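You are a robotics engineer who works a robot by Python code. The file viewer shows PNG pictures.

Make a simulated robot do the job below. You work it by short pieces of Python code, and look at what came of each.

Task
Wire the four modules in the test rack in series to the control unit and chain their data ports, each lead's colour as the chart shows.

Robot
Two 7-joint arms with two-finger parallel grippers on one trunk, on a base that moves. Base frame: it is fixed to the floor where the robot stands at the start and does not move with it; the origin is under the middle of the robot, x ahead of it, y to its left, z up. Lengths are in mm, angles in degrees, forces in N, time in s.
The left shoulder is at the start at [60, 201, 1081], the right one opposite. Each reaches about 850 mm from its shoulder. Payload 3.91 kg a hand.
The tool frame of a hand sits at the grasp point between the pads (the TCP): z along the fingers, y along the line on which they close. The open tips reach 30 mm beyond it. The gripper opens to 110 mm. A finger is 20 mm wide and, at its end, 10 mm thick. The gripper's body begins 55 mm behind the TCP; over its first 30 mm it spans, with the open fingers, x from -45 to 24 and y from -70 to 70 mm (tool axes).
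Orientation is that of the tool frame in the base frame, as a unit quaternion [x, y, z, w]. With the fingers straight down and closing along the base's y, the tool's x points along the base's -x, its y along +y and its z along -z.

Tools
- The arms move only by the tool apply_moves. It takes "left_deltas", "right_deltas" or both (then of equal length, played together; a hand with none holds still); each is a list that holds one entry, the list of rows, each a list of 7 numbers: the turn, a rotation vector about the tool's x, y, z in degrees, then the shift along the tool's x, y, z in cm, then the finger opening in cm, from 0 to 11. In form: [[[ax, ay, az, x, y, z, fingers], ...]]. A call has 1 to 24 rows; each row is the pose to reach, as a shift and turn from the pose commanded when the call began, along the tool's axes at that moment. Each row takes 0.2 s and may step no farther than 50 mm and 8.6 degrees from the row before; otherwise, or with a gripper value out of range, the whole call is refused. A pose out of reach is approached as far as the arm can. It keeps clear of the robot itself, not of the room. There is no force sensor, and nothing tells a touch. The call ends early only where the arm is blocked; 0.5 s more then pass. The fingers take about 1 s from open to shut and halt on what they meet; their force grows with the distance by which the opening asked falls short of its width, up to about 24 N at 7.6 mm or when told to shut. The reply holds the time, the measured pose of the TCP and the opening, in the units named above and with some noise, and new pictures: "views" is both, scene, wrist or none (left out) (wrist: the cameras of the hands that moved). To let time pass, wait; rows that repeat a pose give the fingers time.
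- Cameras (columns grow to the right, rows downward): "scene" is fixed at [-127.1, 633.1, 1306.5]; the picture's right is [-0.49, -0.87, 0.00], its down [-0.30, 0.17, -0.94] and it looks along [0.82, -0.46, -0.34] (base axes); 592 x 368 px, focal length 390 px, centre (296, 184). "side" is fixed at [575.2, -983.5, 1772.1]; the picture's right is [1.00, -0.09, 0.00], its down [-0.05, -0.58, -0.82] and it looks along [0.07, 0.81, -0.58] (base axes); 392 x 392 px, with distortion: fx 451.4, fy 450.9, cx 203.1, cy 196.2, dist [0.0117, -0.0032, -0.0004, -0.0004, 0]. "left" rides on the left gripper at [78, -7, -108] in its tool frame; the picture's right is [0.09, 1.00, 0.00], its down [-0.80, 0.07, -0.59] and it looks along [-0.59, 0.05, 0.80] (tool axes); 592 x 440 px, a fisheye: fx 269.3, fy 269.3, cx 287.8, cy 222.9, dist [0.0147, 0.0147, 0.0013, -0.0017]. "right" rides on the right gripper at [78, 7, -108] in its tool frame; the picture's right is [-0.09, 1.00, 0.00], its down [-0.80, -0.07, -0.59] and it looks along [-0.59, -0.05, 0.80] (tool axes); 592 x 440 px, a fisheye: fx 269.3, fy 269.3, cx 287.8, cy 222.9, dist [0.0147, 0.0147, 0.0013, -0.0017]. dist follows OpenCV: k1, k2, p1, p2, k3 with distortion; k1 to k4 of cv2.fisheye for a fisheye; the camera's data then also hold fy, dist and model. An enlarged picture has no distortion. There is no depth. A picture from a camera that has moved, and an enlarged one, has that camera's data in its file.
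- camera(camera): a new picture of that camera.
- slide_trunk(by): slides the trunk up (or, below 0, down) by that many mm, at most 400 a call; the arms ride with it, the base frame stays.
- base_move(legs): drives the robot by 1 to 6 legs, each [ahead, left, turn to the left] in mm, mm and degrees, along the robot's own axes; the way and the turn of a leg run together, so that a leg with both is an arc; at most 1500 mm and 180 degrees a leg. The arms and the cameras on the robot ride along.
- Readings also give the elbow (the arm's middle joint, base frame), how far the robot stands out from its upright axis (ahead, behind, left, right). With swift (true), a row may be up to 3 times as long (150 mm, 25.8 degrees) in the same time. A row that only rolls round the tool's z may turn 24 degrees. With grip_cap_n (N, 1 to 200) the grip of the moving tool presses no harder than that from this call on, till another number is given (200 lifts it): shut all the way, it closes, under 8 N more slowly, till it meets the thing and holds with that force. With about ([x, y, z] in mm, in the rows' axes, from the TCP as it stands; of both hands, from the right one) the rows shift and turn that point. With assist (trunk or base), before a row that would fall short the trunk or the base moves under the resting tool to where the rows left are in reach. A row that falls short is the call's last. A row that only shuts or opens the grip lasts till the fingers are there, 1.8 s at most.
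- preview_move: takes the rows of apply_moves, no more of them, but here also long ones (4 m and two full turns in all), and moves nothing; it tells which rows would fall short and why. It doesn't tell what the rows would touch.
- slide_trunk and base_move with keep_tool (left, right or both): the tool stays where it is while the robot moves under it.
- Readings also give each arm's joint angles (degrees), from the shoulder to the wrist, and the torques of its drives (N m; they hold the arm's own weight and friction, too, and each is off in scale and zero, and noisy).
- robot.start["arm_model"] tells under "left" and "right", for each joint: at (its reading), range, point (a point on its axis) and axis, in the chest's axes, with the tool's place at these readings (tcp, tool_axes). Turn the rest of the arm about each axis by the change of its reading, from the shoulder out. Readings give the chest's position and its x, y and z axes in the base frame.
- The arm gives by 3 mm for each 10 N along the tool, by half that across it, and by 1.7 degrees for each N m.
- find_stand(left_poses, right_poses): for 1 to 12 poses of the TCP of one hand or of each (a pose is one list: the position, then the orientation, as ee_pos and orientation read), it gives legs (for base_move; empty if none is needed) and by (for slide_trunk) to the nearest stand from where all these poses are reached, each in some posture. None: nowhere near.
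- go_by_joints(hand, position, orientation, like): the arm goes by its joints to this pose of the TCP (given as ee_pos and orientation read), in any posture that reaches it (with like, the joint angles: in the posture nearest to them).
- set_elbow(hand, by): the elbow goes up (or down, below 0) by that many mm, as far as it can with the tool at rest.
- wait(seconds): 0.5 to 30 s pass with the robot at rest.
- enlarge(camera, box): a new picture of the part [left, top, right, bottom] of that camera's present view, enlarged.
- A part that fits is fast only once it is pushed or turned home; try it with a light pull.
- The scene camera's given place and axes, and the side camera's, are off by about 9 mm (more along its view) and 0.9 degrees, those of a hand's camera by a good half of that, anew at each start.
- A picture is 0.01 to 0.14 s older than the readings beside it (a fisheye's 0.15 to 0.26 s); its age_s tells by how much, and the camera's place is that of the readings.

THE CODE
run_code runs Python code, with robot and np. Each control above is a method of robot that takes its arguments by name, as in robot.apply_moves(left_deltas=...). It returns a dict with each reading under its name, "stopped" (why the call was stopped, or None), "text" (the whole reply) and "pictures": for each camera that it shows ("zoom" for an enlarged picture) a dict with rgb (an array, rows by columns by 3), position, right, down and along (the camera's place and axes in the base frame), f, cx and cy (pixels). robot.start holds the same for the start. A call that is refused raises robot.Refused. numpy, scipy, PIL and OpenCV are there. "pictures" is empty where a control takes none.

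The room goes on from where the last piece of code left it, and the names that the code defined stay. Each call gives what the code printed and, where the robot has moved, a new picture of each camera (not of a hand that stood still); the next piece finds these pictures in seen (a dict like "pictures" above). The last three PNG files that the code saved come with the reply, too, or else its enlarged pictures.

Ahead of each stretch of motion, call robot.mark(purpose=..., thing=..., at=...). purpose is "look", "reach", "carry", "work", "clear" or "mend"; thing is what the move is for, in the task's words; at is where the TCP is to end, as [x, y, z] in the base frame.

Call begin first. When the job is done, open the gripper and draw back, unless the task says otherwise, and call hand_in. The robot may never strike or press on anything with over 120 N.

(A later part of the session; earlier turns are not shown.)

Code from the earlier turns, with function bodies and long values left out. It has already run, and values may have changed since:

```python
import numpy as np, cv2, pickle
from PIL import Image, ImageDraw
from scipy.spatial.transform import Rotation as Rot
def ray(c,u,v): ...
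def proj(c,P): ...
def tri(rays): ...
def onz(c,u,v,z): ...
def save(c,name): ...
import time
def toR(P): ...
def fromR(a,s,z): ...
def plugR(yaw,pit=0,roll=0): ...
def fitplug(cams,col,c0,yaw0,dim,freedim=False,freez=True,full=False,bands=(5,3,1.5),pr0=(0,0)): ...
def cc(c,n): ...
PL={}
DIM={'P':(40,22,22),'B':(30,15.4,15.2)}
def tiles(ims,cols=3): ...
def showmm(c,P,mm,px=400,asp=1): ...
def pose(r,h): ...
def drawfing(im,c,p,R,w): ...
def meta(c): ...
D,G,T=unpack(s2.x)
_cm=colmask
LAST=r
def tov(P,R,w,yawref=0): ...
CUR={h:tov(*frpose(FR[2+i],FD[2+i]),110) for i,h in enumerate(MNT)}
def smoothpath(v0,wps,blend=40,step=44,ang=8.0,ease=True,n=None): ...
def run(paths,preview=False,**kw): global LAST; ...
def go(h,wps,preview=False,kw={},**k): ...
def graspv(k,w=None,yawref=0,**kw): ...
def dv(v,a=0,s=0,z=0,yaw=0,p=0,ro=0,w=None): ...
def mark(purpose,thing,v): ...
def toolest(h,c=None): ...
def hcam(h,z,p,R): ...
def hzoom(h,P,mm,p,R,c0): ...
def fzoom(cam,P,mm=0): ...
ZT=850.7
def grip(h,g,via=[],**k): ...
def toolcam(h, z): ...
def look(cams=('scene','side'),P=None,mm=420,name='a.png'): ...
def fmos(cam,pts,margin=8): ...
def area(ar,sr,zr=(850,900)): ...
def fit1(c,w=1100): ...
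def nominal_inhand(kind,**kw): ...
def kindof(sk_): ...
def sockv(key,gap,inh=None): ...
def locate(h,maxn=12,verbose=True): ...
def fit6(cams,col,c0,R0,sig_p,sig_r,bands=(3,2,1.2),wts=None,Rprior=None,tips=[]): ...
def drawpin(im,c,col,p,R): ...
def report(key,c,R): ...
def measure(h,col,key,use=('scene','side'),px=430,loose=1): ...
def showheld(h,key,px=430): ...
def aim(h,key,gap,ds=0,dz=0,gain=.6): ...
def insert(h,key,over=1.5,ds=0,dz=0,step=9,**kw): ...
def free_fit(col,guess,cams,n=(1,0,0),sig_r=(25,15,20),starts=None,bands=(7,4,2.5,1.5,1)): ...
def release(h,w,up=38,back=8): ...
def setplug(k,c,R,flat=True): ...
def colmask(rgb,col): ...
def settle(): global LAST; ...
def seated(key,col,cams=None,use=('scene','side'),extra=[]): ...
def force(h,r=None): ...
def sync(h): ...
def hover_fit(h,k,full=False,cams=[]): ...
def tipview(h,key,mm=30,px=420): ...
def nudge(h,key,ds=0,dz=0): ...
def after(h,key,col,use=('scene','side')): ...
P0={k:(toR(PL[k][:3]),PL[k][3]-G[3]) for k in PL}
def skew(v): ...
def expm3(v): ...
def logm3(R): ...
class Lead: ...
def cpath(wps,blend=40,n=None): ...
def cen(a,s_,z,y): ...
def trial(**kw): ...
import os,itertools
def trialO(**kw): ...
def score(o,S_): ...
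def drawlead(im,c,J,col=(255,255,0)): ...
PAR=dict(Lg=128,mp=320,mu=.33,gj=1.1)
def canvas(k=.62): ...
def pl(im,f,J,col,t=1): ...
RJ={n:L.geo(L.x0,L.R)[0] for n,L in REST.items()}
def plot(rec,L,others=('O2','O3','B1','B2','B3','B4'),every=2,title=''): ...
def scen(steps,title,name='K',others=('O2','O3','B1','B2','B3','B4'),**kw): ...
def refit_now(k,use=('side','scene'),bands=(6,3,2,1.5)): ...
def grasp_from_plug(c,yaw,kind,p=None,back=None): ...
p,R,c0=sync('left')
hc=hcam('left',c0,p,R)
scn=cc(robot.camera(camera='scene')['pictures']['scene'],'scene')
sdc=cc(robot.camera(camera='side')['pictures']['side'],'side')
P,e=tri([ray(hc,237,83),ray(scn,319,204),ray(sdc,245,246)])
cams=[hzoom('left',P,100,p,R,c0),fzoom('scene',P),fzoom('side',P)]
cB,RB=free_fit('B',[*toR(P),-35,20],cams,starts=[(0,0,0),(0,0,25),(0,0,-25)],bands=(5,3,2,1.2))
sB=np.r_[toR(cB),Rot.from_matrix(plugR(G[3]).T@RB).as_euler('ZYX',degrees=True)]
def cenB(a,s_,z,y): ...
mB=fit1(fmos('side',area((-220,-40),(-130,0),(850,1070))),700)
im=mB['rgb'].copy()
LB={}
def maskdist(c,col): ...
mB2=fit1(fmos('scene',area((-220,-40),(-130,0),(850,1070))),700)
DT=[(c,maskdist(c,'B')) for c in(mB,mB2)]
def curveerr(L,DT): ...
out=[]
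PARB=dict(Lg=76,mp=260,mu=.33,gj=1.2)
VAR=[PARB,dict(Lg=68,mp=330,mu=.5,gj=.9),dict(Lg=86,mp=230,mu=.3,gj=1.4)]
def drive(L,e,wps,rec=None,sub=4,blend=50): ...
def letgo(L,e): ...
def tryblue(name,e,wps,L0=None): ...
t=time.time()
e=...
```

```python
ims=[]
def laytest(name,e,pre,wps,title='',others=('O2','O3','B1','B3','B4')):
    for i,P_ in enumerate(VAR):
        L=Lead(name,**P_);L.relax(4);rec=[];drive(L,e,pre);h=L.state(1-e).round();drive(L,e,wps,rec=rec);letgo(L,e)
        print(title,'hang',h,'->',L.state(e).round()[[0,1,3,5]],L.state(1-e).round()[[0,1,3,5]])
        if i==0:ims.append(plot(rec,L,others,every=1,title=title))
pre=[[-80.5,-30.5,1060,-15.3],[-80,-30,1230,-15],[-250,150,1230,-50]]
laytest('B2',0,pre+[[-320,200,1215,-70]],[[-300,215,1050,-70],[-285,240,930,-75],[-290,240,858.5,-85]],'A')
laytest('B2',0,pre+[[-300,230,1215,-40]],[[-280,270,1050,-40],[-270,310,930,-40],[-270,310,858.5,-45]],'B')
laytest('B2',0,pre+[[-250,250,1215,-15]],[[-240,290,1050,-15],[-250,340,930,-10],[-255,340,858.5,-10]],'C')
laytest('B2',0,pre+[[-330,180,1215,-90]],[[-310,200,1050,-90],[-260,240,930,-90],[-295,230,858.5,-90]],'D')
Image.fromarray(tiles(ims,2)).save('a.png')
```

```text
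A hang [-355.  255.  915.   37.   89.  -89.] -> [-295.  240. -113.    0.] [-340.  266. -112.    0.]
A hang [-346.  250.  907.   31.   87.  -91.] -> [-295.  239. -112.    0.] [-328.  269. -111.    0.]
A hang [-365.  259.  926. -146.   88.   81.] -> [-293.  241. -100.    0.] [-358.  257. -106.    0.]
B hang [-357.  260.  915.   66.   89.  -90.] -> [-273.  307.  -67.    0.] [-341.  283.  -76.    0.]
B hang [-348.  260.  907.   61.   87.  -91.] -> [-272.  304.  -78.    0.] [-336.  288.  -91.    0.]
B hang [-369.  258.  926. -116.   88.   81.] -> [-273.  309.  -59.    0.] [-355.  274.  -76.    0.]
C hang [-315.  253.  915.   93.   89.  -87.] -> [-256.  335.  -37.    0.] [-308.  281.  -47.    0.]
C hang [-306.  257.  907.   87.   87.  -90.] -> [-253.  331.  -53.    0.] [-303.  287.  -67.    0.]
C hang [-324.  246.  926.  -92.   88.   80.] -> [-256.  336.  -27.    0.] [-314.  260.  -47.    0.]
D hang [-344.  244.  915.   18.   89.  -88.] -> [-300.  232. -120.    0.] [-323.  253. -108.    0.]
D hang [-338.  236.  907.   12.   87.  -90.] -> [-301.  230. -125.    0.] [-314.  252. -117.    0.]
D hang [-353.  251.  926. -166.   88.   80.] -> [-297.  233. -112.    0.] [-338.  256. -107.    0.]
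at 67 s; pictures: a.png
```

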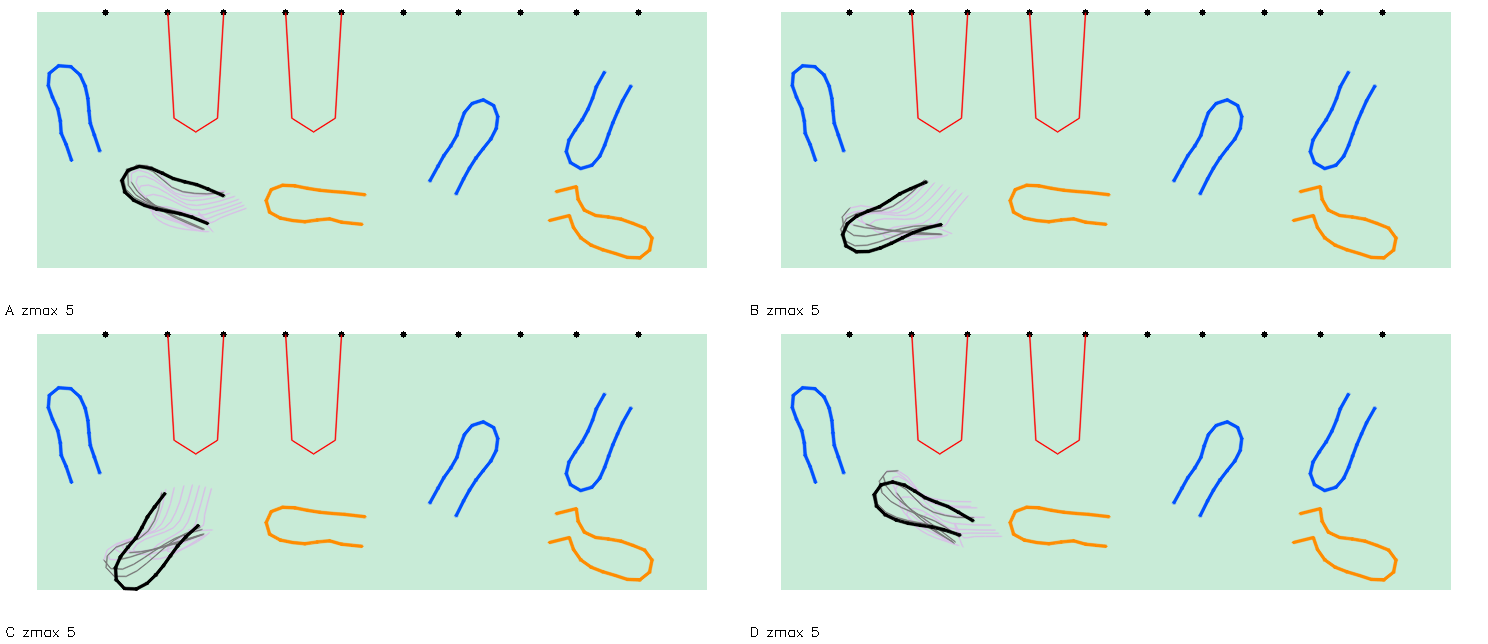

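```python
def tB(a,s_,z,y,w=0):return [a-10*np.cos(np.radians(y)),s_-10*np.sin(np.radians(y)),z+25.6,y,18,0,w]
CUR['left']=tov(p,R,0)
wps=[tB(-95,-25,1215,-15),tB(-230,70,1230,-22),tB(-272,240,1205,-30),tB(-258,280,1050,-30),tB(-258,322,935,-28)]
go('left',wps,preview=True,blend=60,step=38)
```

```text
22 rows: every row is in reach
at 67 s; pictures: scene, side
```

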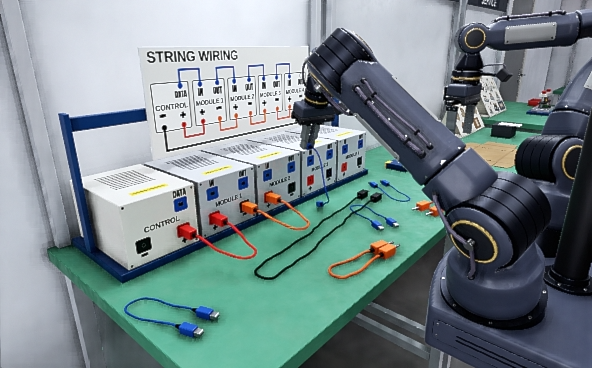

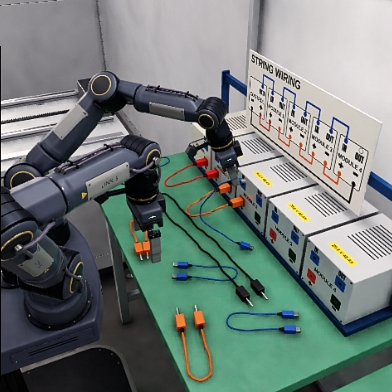

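```python
mark('carry','blue lead',tB(-260,320,858.5,-32))
r=go('left',wps[:3],blend=70,step=28,kw=dict(views='scene'));settle()
look(cams=('scene',),P=fromR(-300,250,1020),mm=480)
```

```text
left read [-280.8   245.08 1230.3   -30.05   17.81   -0.27   15.1 ] diff [-0.14  0.08 -0.3  -0.05 -0.19 -0.27] q [ 30  -5  36  91  -9  78 -26] elbow [-646.  303. 1405.]
["left joints allow a turn about the tool's z of: [140.0, -200.0]"]
at 73 s; pictures: scene, left, side, a.png
```

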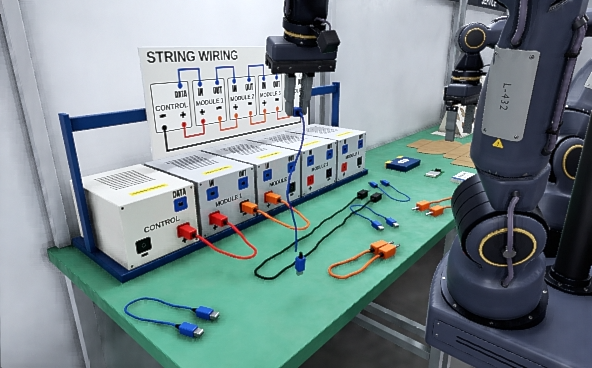

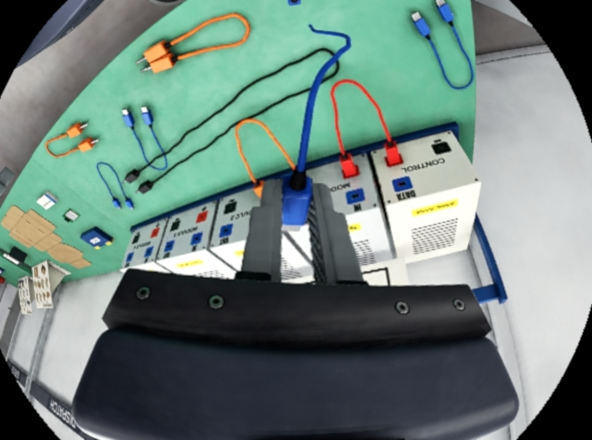

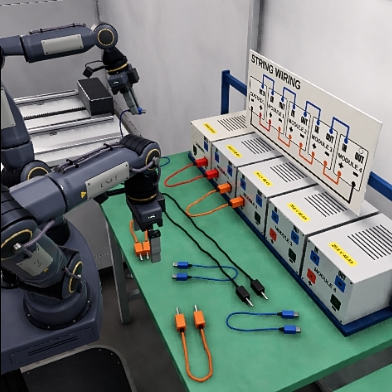

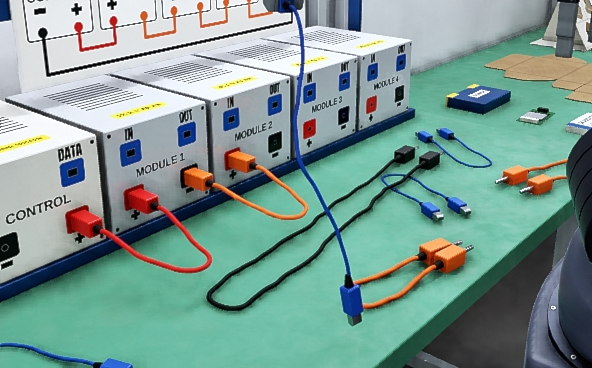

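```python
p,R,c0=sync('left');hc=hcam('left',c0,p,R);scn=cc(robot.camera(camera='scene')['pictures']['scene'],'scene')
m=(colmask(scn['rgb'],'B')>0)[255:280,285:315];yy,xx=np.nonzero(m);print(xx.mean()+285,yy.mean()+255)
P,e=tri([ray(hc,294,2),ray(scn,300,265)]);print(toR(P),e)
z=fzoom('scene',P);w=showmm(z,P,110,400);save(w,'a.png')
ims=[]
laytest('B2',0,[[-80.5,-30.5,1060,-15.3],[-95,-25,1215,-15],[-230,70,1230,-22],[-272,240,1205,-30]],[[-272,250,1150,-30],[-268,280,1050,-30],[-258,322,935,-28],[-258,322,858.5,-32]],'E')
Image.fromarray(ims[0]).save('b.png')
```

```text
sync [-0.75  1.1   0.24  0.02 -0.16 -0.16]
code67:3: RuntimeWarning: Mean of empty slice.
  m=(colmask(scn['rgb'],'B')>0)[255:280,285:315];yy,xx=np.nonzero(m);print(xx.mean()+285,yy.mean()+255)
numpy/_core/_methods.py:144: RuntimeWarning: invalid value encountered in scalar divide
  ret = ret.dtype.type(ret / rcount)
nan nan
[-325.05  273.2   922.13] [11.277716631122262, 11.277716631122313]
E hang [-334.  260.  905.   78.   89.  -88.] -> [-260.  318.  -56.    0.] [-326.  282.  -66.    0.]
E hang [-325.  261.  897.   72.   87.  -90.] -> [-259.  316.  -63.    0.] [-321.  287.  -77.    0.]
E hang [-345.  255.  916. -106.   88.   81.] -> [-260.  320.  -47.    0.] [-337.  268.  -65.    0.]
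at 78 s; pictures: a.png, b.png
```

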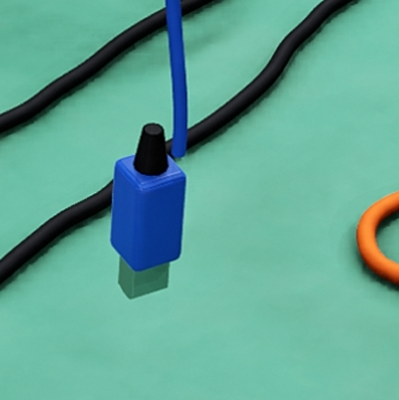

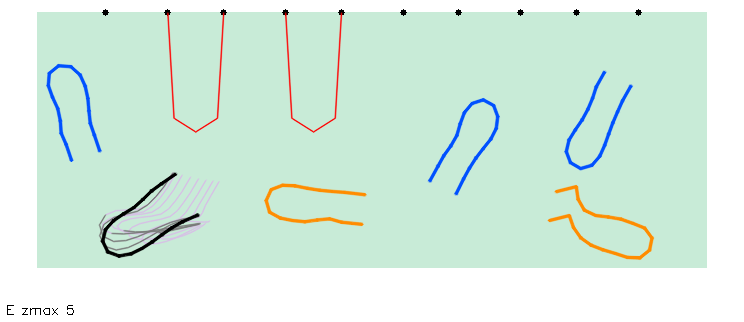

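```python
CUR['left']=tov(p,R,0)
r=go('left',[tB(-268,248,1150,-30),tB(-266,280,1050,-30),tB(-258,322,925,-28)],blend=50,step=28,kw=dict(views='none'));settle()
m=fit1(fmos('scene',area((-400,-230),(240,450),(850,930))),800);save(m,'a.png')
```

```text
left read [-265.27  327.62  951.1   -28.28   17.78   -0.08   15.1 ] diff [ 1.56  0.93  0.5  -0.28 -0.22 -0.08] q [ 42  17  22 116 -22  31 -35] elbow [-548.  370. 1363.]
["left joints allow a turn about the tool's z of: [170.0, -280.0]"]
at 85 s; pictures: scene, left, side, a.png
```

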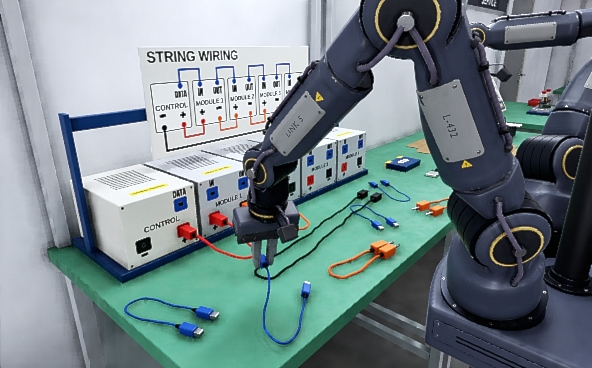

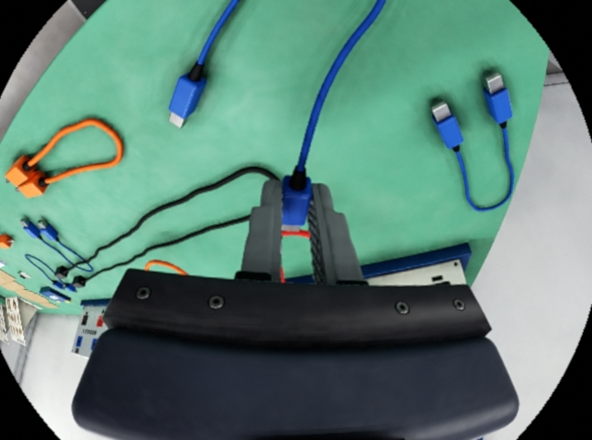

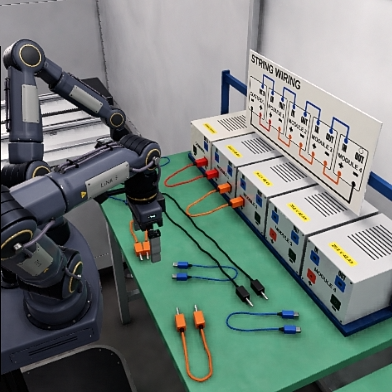

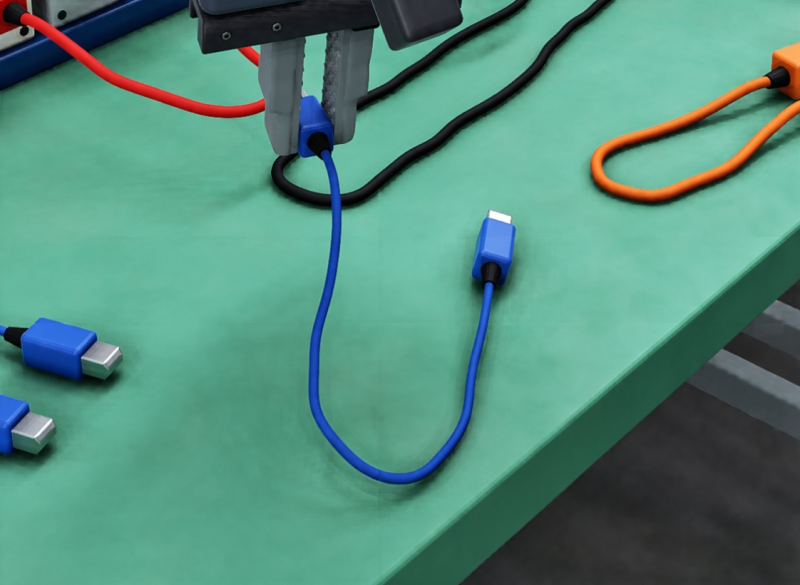

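```python
p,R,c0=sync('left');CUR['left']=tov(p,R,0)
e=np.array(tB(-266,326,858.6,-38))
pa=np.vstack([smoothpath(CUR['left'],[e],step=24),[dv(e,w=34)]])
r=run({'left':pa},views='none')
mark('clear','blue lead',[-300,330,1060,-45,24,0,38])
r=go('left',[dv(e,z=50,w=34),[-300,330,1060,-45,24,0,38]],blend=30,kw=dict(views='scene'))
```

```text
sync [ 0.8   0.46  0.56 -0.17 -0.11  0.01]
left read [-272.32  330.18  883.2   -37.99   18.2    -0.13   34.1 ] diff [ 1.56 -1.98 -1.    0.01  0.2  -0.13] q [ 46  27  21 116 -27  23 -45] elbow [-514.  404. 1324.]
["left joints allow a turn about the tool's z of: [160.0, -300.0]"]
left read [-299.15  330.1  1060.1   -45.03   24.32    0.22   37.2 ] diff [ 0.85  0.1   0.1  -0.03  0.32  0.22] q [ 61   0  36 112   7  52 -76] elbow [-628.  313. 1400.]
["left joints allow a turn about the tool's z of: [90.0, -240.0]"]
at 89 s; pictures: scene, left, side
```

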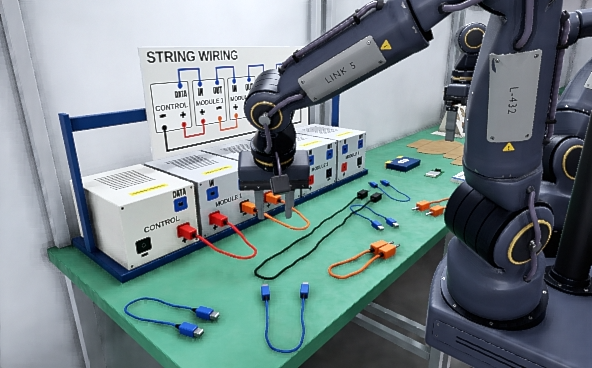

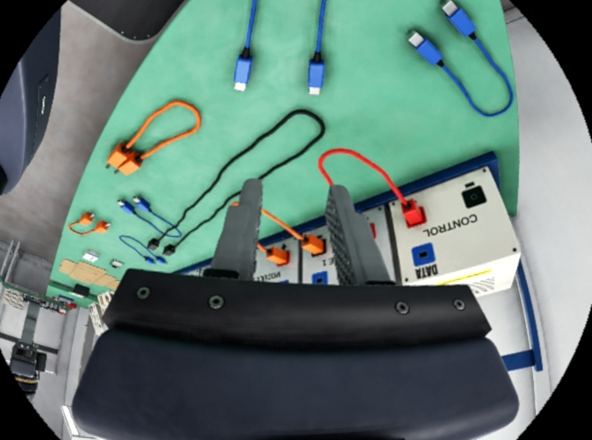

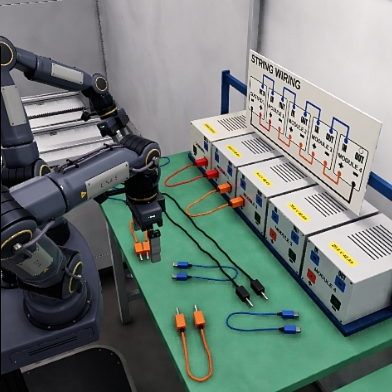

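```python
ims=[]
pre=[[-118,-416,1050,-28],[-135,-430,1205,-60]]
laytest('B4',1,pre+[[-200,-475,1205,-100]],[[-205,-475,1150,-100],[-235,-455,1050,-105],[-262,-430,925,-105],[-258,-430,858.5,-100]],'A',('O2','O3','B1','B3'))
laytest('B4',1,pre+[[-195,-480,1205,-90]],[[-195,-478,1150,-90],[-225,-460,1050,-90],[-255,-440,925,-90],[-255,-440,858.5,-90]],'B',('O2','O3','B1','B3'))
pre=[[-96,-374,1050,-28],[-135,-420,1205,-50]]
laytest('B4',0,pre+[[-225,-480,1205,-70]],[[-225,-478,1150,-70],[-210,-455,1050,-70],[-192,-430,925,-70],[-192,-430,858.5,-75]],'C',('O2','O3','B1','B3'))
Image.fromarray(tiles(ims,2)).save('a.png')
```

```text
A hang [-183. -411.  910.  -12.   84.  -89.] -> [-253. -430.  -72.    0.] [-201. -402.  -66.    0.]
A hang [-189. -419.  902.   -8.   86.  -90.] -> [-251. -432.  -66.    0.] [-209. -405.  -57.    0.]
A hang [-174. -403.  921.  -18.   80.  -87.] -> [-255. -429.  -83.    0.] [-181. -404.  -69.    0.]
B hang [-189. -414.  910.   -2.   84.  -89.] -> [-251. -439.  -62.    0.] [-206. -405.  -57.    0.]
B hang [-194. -422.  902.    2.   86.  -90.] -> [-248. -441.  -56.    0.] [-213. -408.  -49.    0.]
B hang [-182. -405.  921.   -8.   80.  -87.] -> [-252. -438.  -73.    0.] [-188. -404.  -61.    0.]
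C hang [-260. -425.  910.   40.   89.  -85.] -> [-197. -431. -103.    0.] [-250. -414. -107.    0.]
C hang [-252. -430.  902.   30.   88.  -90.] -> [-196. -432. -100.    0.] [-239. -409. -105.    0.]
C hang [-271. -420.  922. -148.   87.   80.] -> [-195. -430.  -90.    0.] [-268. -423. -102.    0.]
at 89 s; pictures: a.png
```

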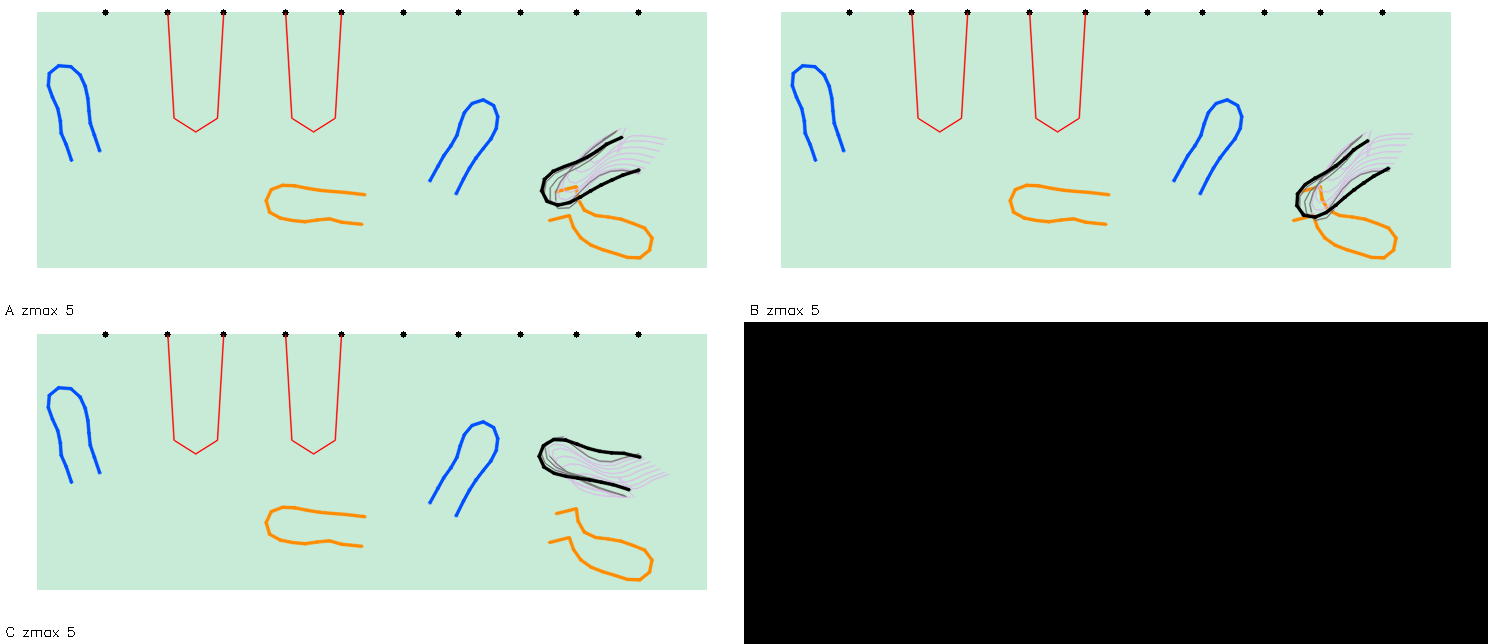

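```python
scn=cc(robot.camera(camera='scene')['pictures']['scene'],'scene')
for k,uv,y in(('B2a',(265,291),-45),('B2b',(306,289),-55)):
    PL[k][:3]=onz(scn,*uv,ZT+7.6);PL[k][3]=y+G[3];refit_now(k,use=('scene',),bands=(8,5,3,1.5))
g=graspv('B4a');print(g)
p,R,c0=sync('right');CUR['right']=tov(p,R,110)
mark('reach','blue lead',g)
r=go('right',[dv(g,z=130,a=-40,s=15,yaw=5,w=45),dv(g,z=35)],blend=60,kw=dict(views='none'));settle()
x=hover_fit('right','B4a')
p,R,c0,ob=locate('right');RF=[(meta(c0),pose(LAST,'right'),ob)]
z=hzoom('right',PL['B4a'][:3],70,p,R,c0);x,e,n_=fitplug([z],'B',PL['B4a'][:3],PL['B4a'][3],DIM['B'],bands=(3,1.5));print(toR(x[:3])-toR(PL['B4a'][:3]),x[3]-PL['B4a'][3],e)
ims=[]
for u in('side','scene'):
    z=showmm(fzoom(u,p),p+R@[0,0,10],110,500);im=z['rgb'].copy();drawfing(im,z,p,R,32);ims.append(im[:495,:495])
Image.fromarray(tiles(ims,2)).save('b.png')
```

```text
B2a [-262.86  323.47  858.3 ] -41.5 moved [-5.36  4.04] 0.11 [179]
B2b [-317.22  268.11  858.3 ] -53.9 moved [-1.91  7.27] 0.12 [178]
[-104.89 -369.01  883.92  -28.3    18.      0.     32.  ]
sync [-0.09  0.34 -0.23  0.03  0.01  0.  ]
right read [-104.54 -368.24  918.7   -28.06   18.24   -0.2    36.5 ] diff [ 0.35  0.77 -0.22  0.23  0.24 -0.2 ] q [-10  47 -39  84   7  32   7] elbow [-384. -243. 1314.]
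["right joints allow a turn about the tool's z of: [200.0, -220.0]"]
sync [ 0.85  0.25  0.7   0.21  0.1  -0.1 ]
B4a shift [-0.07 -0.39  0.  ] 0.16 0.056520254800050435 [153]
locate ['3-', '4BL', '3BR', '4BR'] shift [ 0.27 -0.13 -0.11  0.05  0.03 -0.06] rms 0.17
[ 0.91 -1.06 -0.97] 0.36968652045227834 0.05310208666734902
at 92 s; pictures: scene, right, side, a.png, b.png
```

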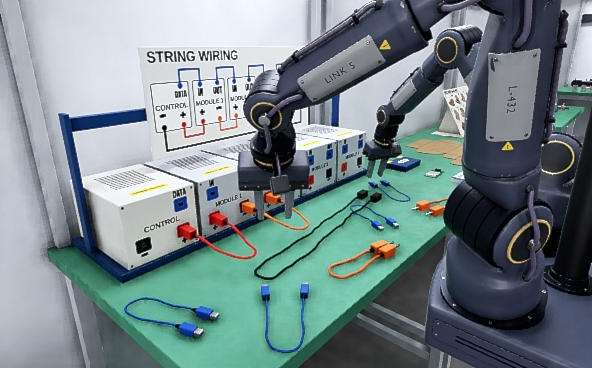

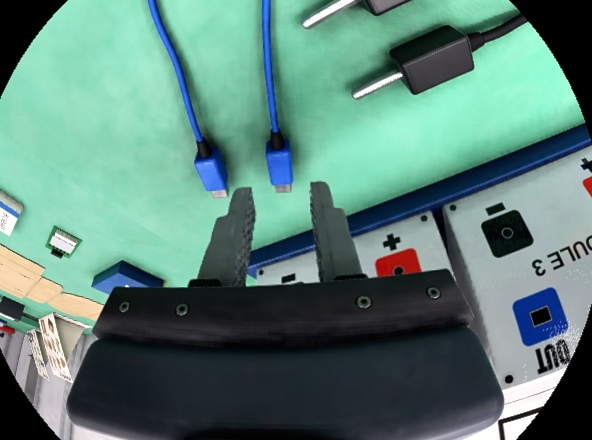

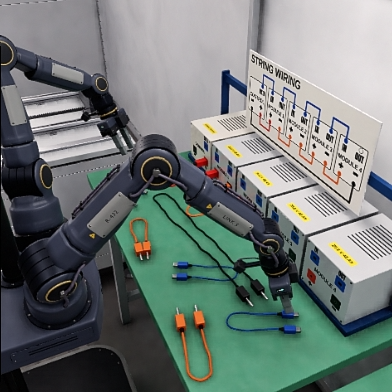

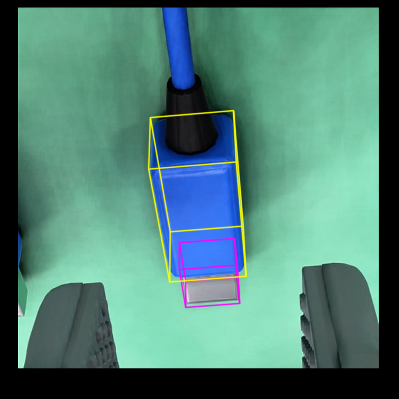

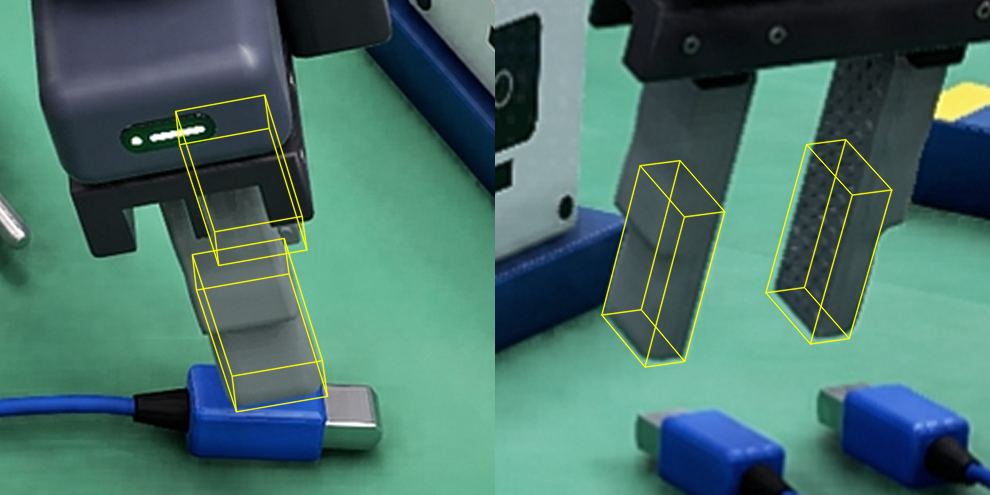

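```python
CUR['right']=tov(p,R,32)
r=run({'right':grip('right',g,step=22)},views='none');assert 11<r['right_width']<19
fin=np.array(tB(-197,-425,858.6,-72))
mark('carry','blue lead',fin)
r=go('right',[dv(g,z=60,w=0),tB(-125,-385,1100,-35),tB(-175,-430,1215,-55),tB(-215,-468,1195,-66),tB(-205,-450,1050,-66),tB(-192,-425,925,-66)],blend=50,step=30,kw=dict(views='none'));settle()
m=fit1(fmos('side',area((-340,-140),(-500,-230),(850,900))),700);save(m,'a.png')
```

```text
right read [-104.74 -368.49  885.5   -28.54   17.85    0.43   15.  ] diff [ 0.16  0.52  1.58 -0.25 -0.15  0.43] q [ -7  50 -36  84   9  28   6] elbow [-368. -252. 1297.]
["right joints allow a turn about the tool's z of: [200.0, -220.0]"]
right read [-197.7  -416.41  950.    -65.98   17.75    0.3    15.  ] diff [-1.63 -0.54 -0.6   0.02 -0.25  0.3 ] q [-19  40 -54  96   1  35  43] elbow [-420. -224. 1349.]
["right joints allow a turn about the tool's z of: [170.0, -250.0]"]
at 101 s; pictures: scene, right, side, a.png
```

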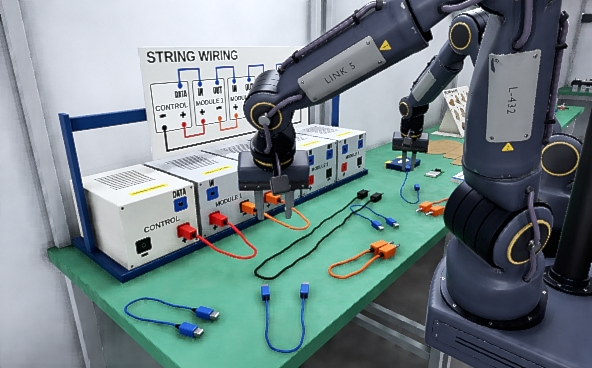

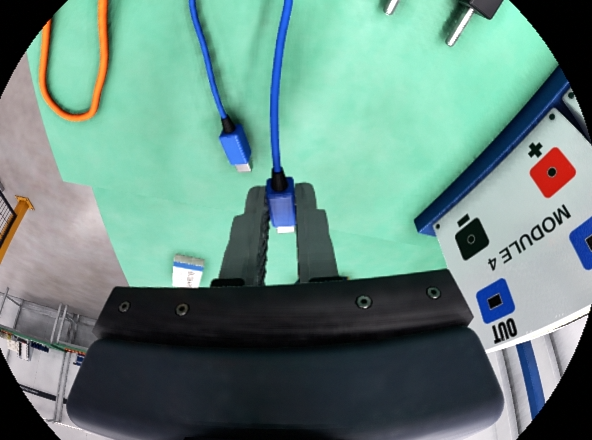

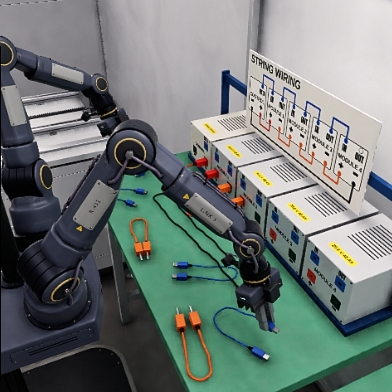

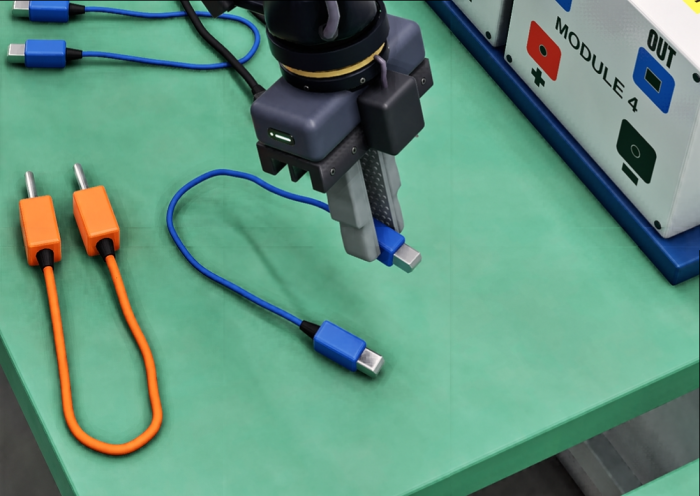

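```python
p,R,c0=sync('right');hc=hcam('right',c0,p,R);P=onz(hc,234,146,ZT+7.6)
c2,R2=free_fit('B',[*toR(P),-70],[hzoom('right',P,70,p,R,c0),fzoom('side',P)],bands=(5,3,2,1.2));setplug('B4b',c2,R2)
```

```text
sync [-0.71 -0.57  0.25 -0.01 -0.12  0.18]
plug at [-223.81 -442.69  858.87] yaw,nose-down,roll [-60.15  -0.47   9.31] [(168, 0.09), (194, 0.08)]
at 101 s; pictures: a.png
```

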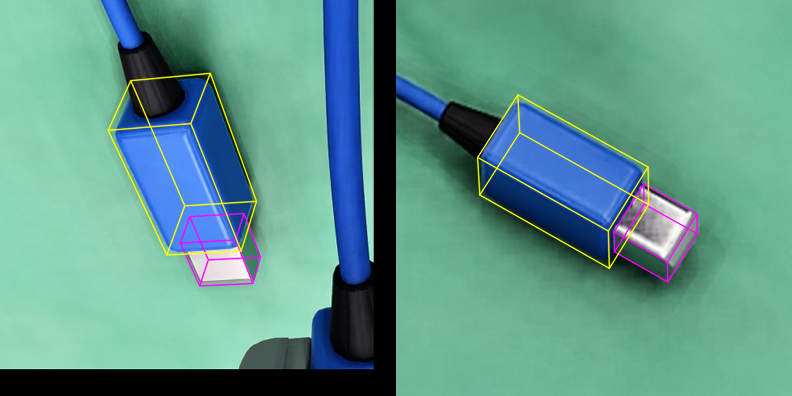

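```python
from scipy.spatial import cKDTree
def dense(J,n=4):return np.array([np.interp(np.linspace(0,len(J)-1,len(J)*n),np.arange(len(J)),J[:,i]) for i in range(3)]).T
def looped(name,s0,s1):
    L=Lead(name,**PAR);a,b=L.state(0)[:4],L.state(1)[:4];m=(s0+s1)/2;sg=np.sign(s0-s1)
    L.move({0:cpath([a,[-200,m+sg*30,1000,0],[-20,s0,916,0]],n=16),1:cpath([b,[-200,m-sg*30,1000,0],[-20,s1,916,0]],n=16)});L.relax();return dense(L.geo(L.x0,L.R)[0])
def seg(a,s_,y,l0,l1,z):return np.array([[a+t*np.cos(np.radians(y)),s_+t*np.sin(np.radians(y)),z] for t in np.arange(l0,l1,4)])
OBST={'P1':(looped('O1',140,50),3),'R':(looped('R',240,330),3),'B2':(np.vstack([seg(-263,323,-41,-120,27,858),seg(-317,268,-54,-120,27,858)]),9),
 'O2':(dense(RJ['O2']),6),'B3':(np.vstack([seg(-271,-93,152,-27,27,858),seg(-292,-136,153,-27,27,858)]),9),'B1':(dense(RJ['B1']),8),'B4':(seg(-178,-420,-66,-130,27,858),8)}
print({k:v[0][np.argmin(v[0][:,0])].round() for k,v in OBST.items() if k in('P1','R')})
TR={k:cKDTree(v[0]) for k,v in OBST.items()}
def clear(rec):return {k:int(min(TR[k].query(dense(J,3))[0].min() for J in rec)-OBST[k][1]-3) for k in TR}
def kplan(A,B,C,title='',**kw):
    L=Lead('K',**{**PAR,'seg':27,**kw});L.relax(5);out=[];al=[];st={}
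    for e,w in((1,A),(0,B),(1,C)):
        rec=[];v0=st.get(e,L.state(e)[:4]);p=cpath([v0]+w,60);p=np.array([np.interp(np.linspace(0,len(p)-1,2*len(p)),np.arange(len(p)),p[:,i]) for i in range(6)]).T
        L.move({e:p},sub=2,rec=rec);L.relax(6);st[e]=p[-1][:4];al+=rec;print(title,e,clear(rec),'other end',L.state(1-e).round()[:4])
    ims.append(plot(al,L,('O2','O3','B1','B3'),every=3,title=title));return L
ims=[]
B_=[[-120,-262,905,-88],[-105,-410,916,-10],[-63,-430,916,0],[-20,-430,916,0]]
kplan([[-168,-262,960,-88],[-250,-60,1150,-75]],B_,[[-200,250,1130,-30],[-140,420,1000,0],[-65,430,916,0],[-20,430,916,0]],'1')
kplan([[-168,-262,960,-88],[-230,-60,1200,-60]],B_,[[-170,250,1130,-10],[-130,420,950,10],[-65,430,916,0],[-20,430,916,0]],'2')
kplan([[-168,-262,960,-88],[-250,-100,1150,-88]],B_,[[-220,200,1100,-10],[-170,400,960,25],[-65,430,916,0],[-20,430,916,0]],'3')
kplan([[-168,-262,960,-88],[-200,-80,1200,-40]],B_,[[-150,200,1200,0],[-110,420,1050,0],[-65,430,916,0],[-20,430,916,0]],'4')
Image.fromarray(tiles(ims,2)).save('a.png')
```

```text
{'P1': array([-179.,  104.,  891.]), 'R': array([-175.,  278.,  893.])}
1 1 {'P1': 32, 'R': 33, 'B2': 46, 'O2': 32, 'B3': 61, 'B1': 149, 'B4': 64} other end [-121. -260.  862.  -88.]
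1 0 {'P1': 31, 'R': 33, 'B2': 61, 'O2': 5, 'B3': 52, 'B1': 149, 'B4': 23} other end [-250.  -60. 1150.  -75.]
1 1 {'P1': 12, 'R': 28, 'B2': 14, 'O2': 26, 'B3': 84, 'B1': 56, 'B4': 46} other end [ -20. -430.  916.   -2.]
2 1 {'P1': 29, 'R': 33, 'B2': 47, 'O2': 44, 'B3': 61, 'B1': 150, 'B4': 64} other end [-121. -262.  862.  -88.]
2 0 {'P1': 31, 'R': 33, 'B2': 49, 'O2': 14, 'B3': 37, 'B1': 152, 'B4': 19} other end [-230.  -60. 1200.  -60.]
2 1 {'P1': 14, 'R': 31, 'B2': -1, 'O2': 1, 'B3': 58, 'B1': 54, 'B4': 42} other end [ -20. -430.  916.   -2.]
3 1 {'P1': 25, 'R': 33, 'B2': 46, 'O2': 48, 'B3': 61, 'B1': 150, 'B4': 64} other end [-121. -261.  862.  -88.]
3 0 {'P1': 31, 'R': 33, 'B2': 52, 'O2': 5, 'B3': 48, 'B1': 152, 'B4': 23} other end [-250. -100. 1150.  -87.]
3 1 {'P1': 24, 'R': 27, 'B2': 6, 'O2': 0, 'B3': 83, 'B1': 56, 'B4': 46} other end [ -20. -430.  916.   -2.]
4 1 {'P1': 29, 'R': 33, 'B2': 45, 'O2': 49, 'B3': 61, 'B1': 151, 'B4': 64} other end [-121. -263.  862.  -88.]
4 0 {'P1': 28, 'R': 33, 'B2': 42, 'O2': 3, 'B3': 23, 'B1': 155, 'B4': 18} other end [-200.  -80. 1200.  -39.]
4 1 {'P1': 28, 'R': 34, 'B2': 10, 'O2': 13, 'B3': 43, 'B1': 55, 'B4': 42} other end [ -20. -430.  916.   -2.]
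at 101 s; pictures: a.png
```

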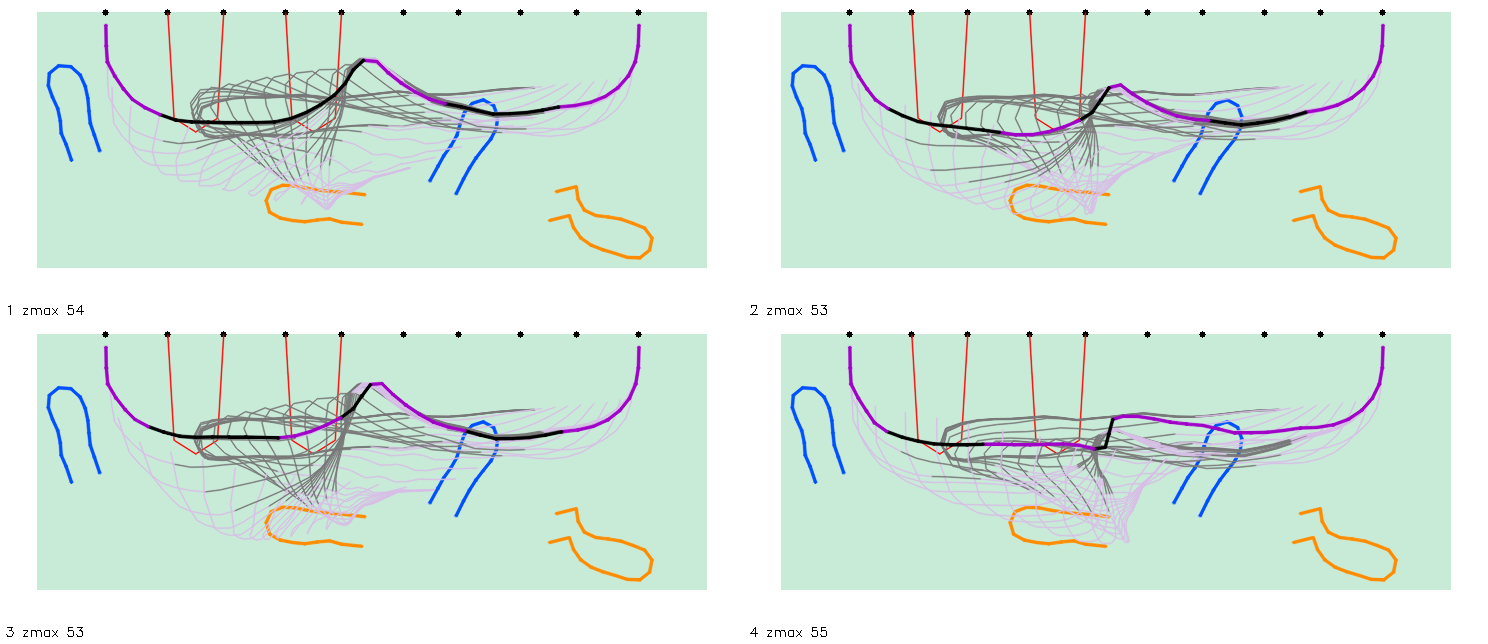

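```python
CUR['right']=tov(p,R,0);e=np.array(tB(-178,-420,858.6,-66))
mark('carry','blue lead',e)
r=run({'right':np.vstack([smoothpath(CUR['right'],[e],step=24),[dv(e,w=32)]])},views='none')
gK=graspv('Ka');print(gK)
p,R,c0=sync('left');CUR['left']=tov(p,R,38)
pl_=smoothpath(CUR['left'],[[-230,0,1060,-70,28,0,38],dv(gK,z=120,s=40),dv(gK,z=40)],blend=70)
pr_=smoothpath(CUR['right'],[dv(e,z=55,w=32),[-160,-500,1030,-75,28,0,38]],blend=30,step=36)
mark('reach','black lead',gK)
print(len(pl_),len(pr_));r=run({'left':pl_,'right':pr_},views='none');settle()
def colmask(rgb,col):
    f=rgb.astype(np.float32);r,g,b=f[...,0],f[...,1],f[...,2];m=f.max(2)+6
    if col=='O': return np.minimum(np.minimum(((r-b)/m-0.22)*4,((r-g)/m-0.03)*8),((g-b)/m-0.085)*10)
    if col=='K':
        hi=np.percentile(g,90);return np.maximum((KF*hi-g)/30,np.minimum((0.10-(g-r)/m)*8,(.62*hi-g)/30))
    return _cm(rgb,col)
KF=.3
x=hover_fit('left','Ka')
```

```text
right read [-181.9  -410.96  882.8   -66.12   17.73    0.06   31.9 ] diff [ 0.17 -0.1  -1.4  -0.12 -0.27  0.06] q [-13  49 -48  94   5  28  44] elbow [-375. -226. 1308.]
["right joints allow a turn about the tool's z of: [170.0, -260.0]"]
[-169.37 -251.7   883.88  -88.     28.      0.     38.  ]
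sync [ 0.48 -0.16 -0.12 -0.06  0.22  0.11]
17 7
left read [-169.43 -251.06  922.1   -87.87   27.69    0.11   37.2 ] diff [-0.05  0.64 -1.78  0.13 -0.31  0.11] q [-21  78  36  57 -40  50 -33] elbow [-314.  112. 1193.]
right read [-159.44 -501.09 1028.9   -74.98   27.96    0.22   37.9 ] diff [ 0.56 -1.09 -1.1   0.02 -0.04  0.22] q [-18  42 -61  80  -1  44  49] elbow [-404. -225. 1339.]
["left joints allow a turn about the tool's z of: [150.0, -240.0]", "right joints allow a turn about the tool's z of: [160.0, -250.0]"]
sync [ 0.28  0.21 -0.78  0.05 -0.23  0.07]
Ka shift [-0.09  2.38  0.  ] 0.43 0.2480414860034891 [154]
at 107 s; pictures: scene, right, left, side, a.png
```

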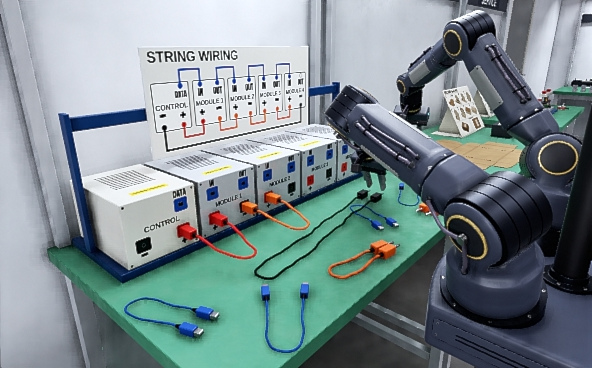

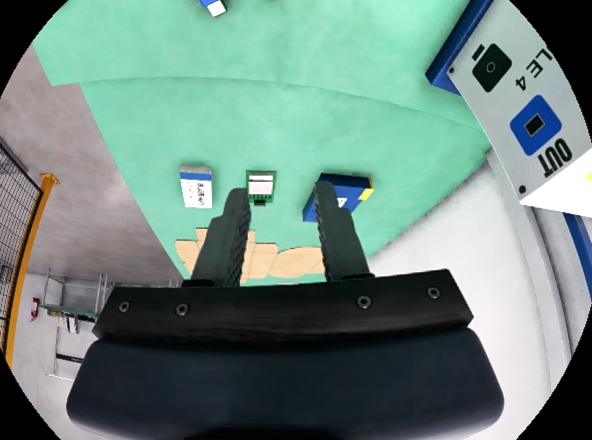

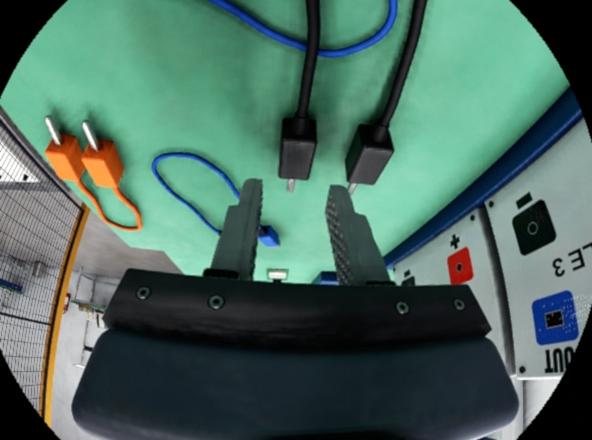

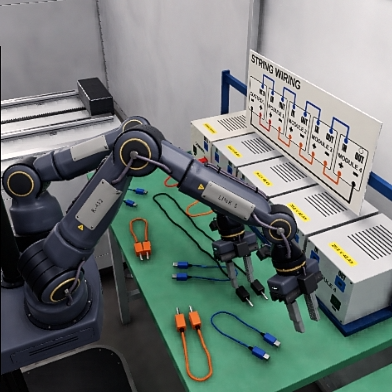

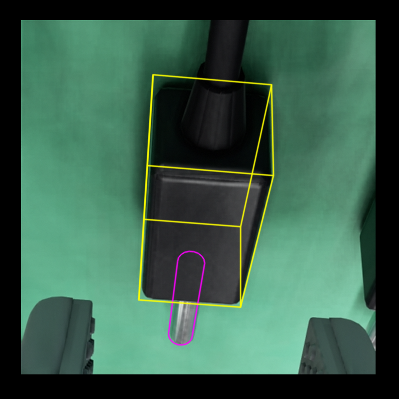

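```python
p,R,c0=toolest('left');z=hzoom('left',PL['Kb'][:3],70,p,R,c0)
xb,e,n_=fitplug([z],'K',PL['Kb'][:3],PL['Kb'][3],DIM['P'],freez=False,bands=(5,3,1.5));print(toR(xb[:3])-toR(PL['Kb'][:3]),xb[3]-PL['Kb'][3],e)
PL['Ka'][:3]=(PL['Ka'][:3]+x[:3])/2
ims=[]
kplan([[-168,-262,960,-88],[-240,-60,1160,-70],[-250,90,1190,-50]],B_,[[-200,270,1130,-25],[-140,420,1000,0],[-65,430,916,0],[-20,430,916,0]],'1')
kplan([[-168,-262,960,-88],[-240,-60,1160,-70],[-230,90,1240,-60]],B_,[[-190,270,1150,-25],[-130,420,1020,0],[-65,430,916,0],[-20,430,916,0]],'2')
kplan([[-168,-262,960,-88],[-240,-60,1160,-80],[-280,90,1190,-80]],B_,[[-210,270,1130,-30],[-130,420,1020,0],[-65,430,916,0],[-20,430,916,0]],'3')
kplan([[-168,-262,960,-88],[-240,-60,1160,-60],[-200,100,1230,-20]],B_,[[-170,270,1170,-10],[-120,420,1030,0],[-65,430,916,0],[-20,430,916,0]],'4')
Image.fromarray(tiles(ims,2)).save('a.png')
```

```text
[-0.42  2.23  0.  ] 2.941288181887259 0.19088086564831666
1 1 {'P1': 32, 'R': 33, 'B2': 46, 'O2': 23, 'B3': 61, 'B1': 144, 'B4': 64} other end [-121. -261.  862.  -88.]
1 0 {'P1': 22, 'R': 33, 'B2': 32, 'O2': 24, 'B3': 43, 'B1': 144, 'B4': 20} other end [-250.   90. 1190.  -50.]
1 1 {'P1': 15, 'R': 34, 'B2': 0, 'O2': 34, 'B3': 68, 'B1': 55, 'B4': 47} other end [ -20. -430.  916.   -2.]
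2 1 {'P1': 32, 'R': 33, 'B2': 46, 'O2': 33, 'B3': 61, 'B1': 145, 'B4': 65} other end [-121. -261.  862.  -88.]
2 0 {'P1': 16, 'R': 33, 'B2': 50, 'O2': 45, 'B3': 43, 'B1': 143, 'B4': 17} other end [-230.   90. 1240.  -60.]
2 1 {'P1': 15, 'R': 35, 'B2': 5, 'O2': 37, 'B3': 64, 'B1': 54, 'B4': 46} other end [ -20. -430.  916.   -2.]
3 1 {'P1': 29, 'R': 33, 'B2': 46, 'O2': 23, 'B3': 61, 'B1': 144, 'B4': 64} other end [-121. -260.  862.  -88.]
3 0 {'P1': 11, 'R': 33, 'B2': 29, 'O2': 47, 'B3': 55, 'B1': 144, 'B4': 20} other end [-280.   90. 1190.  -80.]
3 1 {'P1': 8, 'R': 31, 'B2': 16, 'O2': 60, 'B3': 82, 'B1': 56, 'B4': 48} other end [ -20. -430.  916.   -2.]
4 1 {'P1': 32, 'R': 33, 'B2': 46, 'O2': 30, 'B3': 61, 'B1': 146, 'B4': 65} other end [-121. -261.  862.  -88.]
4 0 {'P1': 29, 'R': 34, 'B2': 51, 'O2': 24, 'B3': 31, 'B1': 146, 'B4': 16} other end [-200.  100. 1230.  -20.]
4 1 {'P1': 24, 'R': 34, 'B2': 6, 'O2': 31, 'B3': 51, 'B1': 55, 'B4': 43} other end [ -20. -430.  916.   -2.]
at 107 s; pictures: a.png
```

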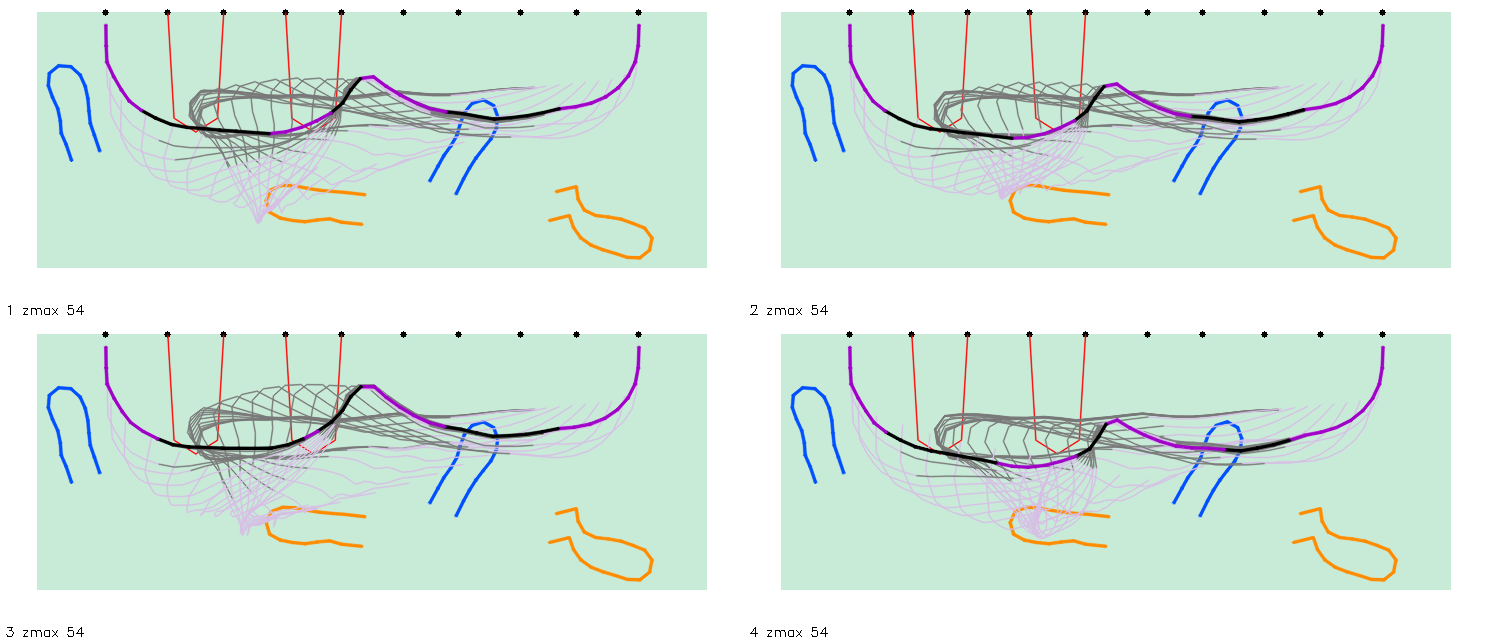

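```python
def tP(a,s_,z,y,w=0):return [a-13.9*np.cos(np.radians(y)),s_-13.9*np.sin(np.radians(y)),z+22.2,y,28,0,w]
g=graspv('Ka')
r=run({'left':grip('left',g,step=24)},views='none');assert 18<r['left_width']<24
mark('carry','black lead',tP(-270,100,1190,-75))
r=go('left',[dv(g,z=95,w=0),tP(-240,-60,1160,-80),tP(-270,100,1190,-75)],blend=60,step=36,kw=dict(views='none'));settle()
refit_now('Kb',use=('side',),bands=(4,2,1.5))
```

```text
left read [-167.62 -249.59  881.8   -87.87   28.2     0.02   20.9 ] diff [ 1.8   0.92 -2.08  0.13  0.2   0.02] q [-20  81  36  58 -41  46 -34] elbow [-307.  110. 1170.]
["left joints allow a turn about the tool's z of: [150.0, -240.0]"]
left read [-272.82  114.04 1211.    -75.02   28.13   -0.35   20.9 ] diff [ 0.77  0.61 -1.2  -0.02  0.13 -0.35] q [ 32   8  55  93  -2  74 -53] elbow [-582.  338. 1387.]
["left joints allow a turn about the tool's z of: [170.0, -230.0]"]
Kb [-120.78 -262.3   861.7 ] -91.3 moved [-0.01 -0.91] 0.28 [152]
at 114 s; pictures: scene, left, side, 568_zoom.png
```

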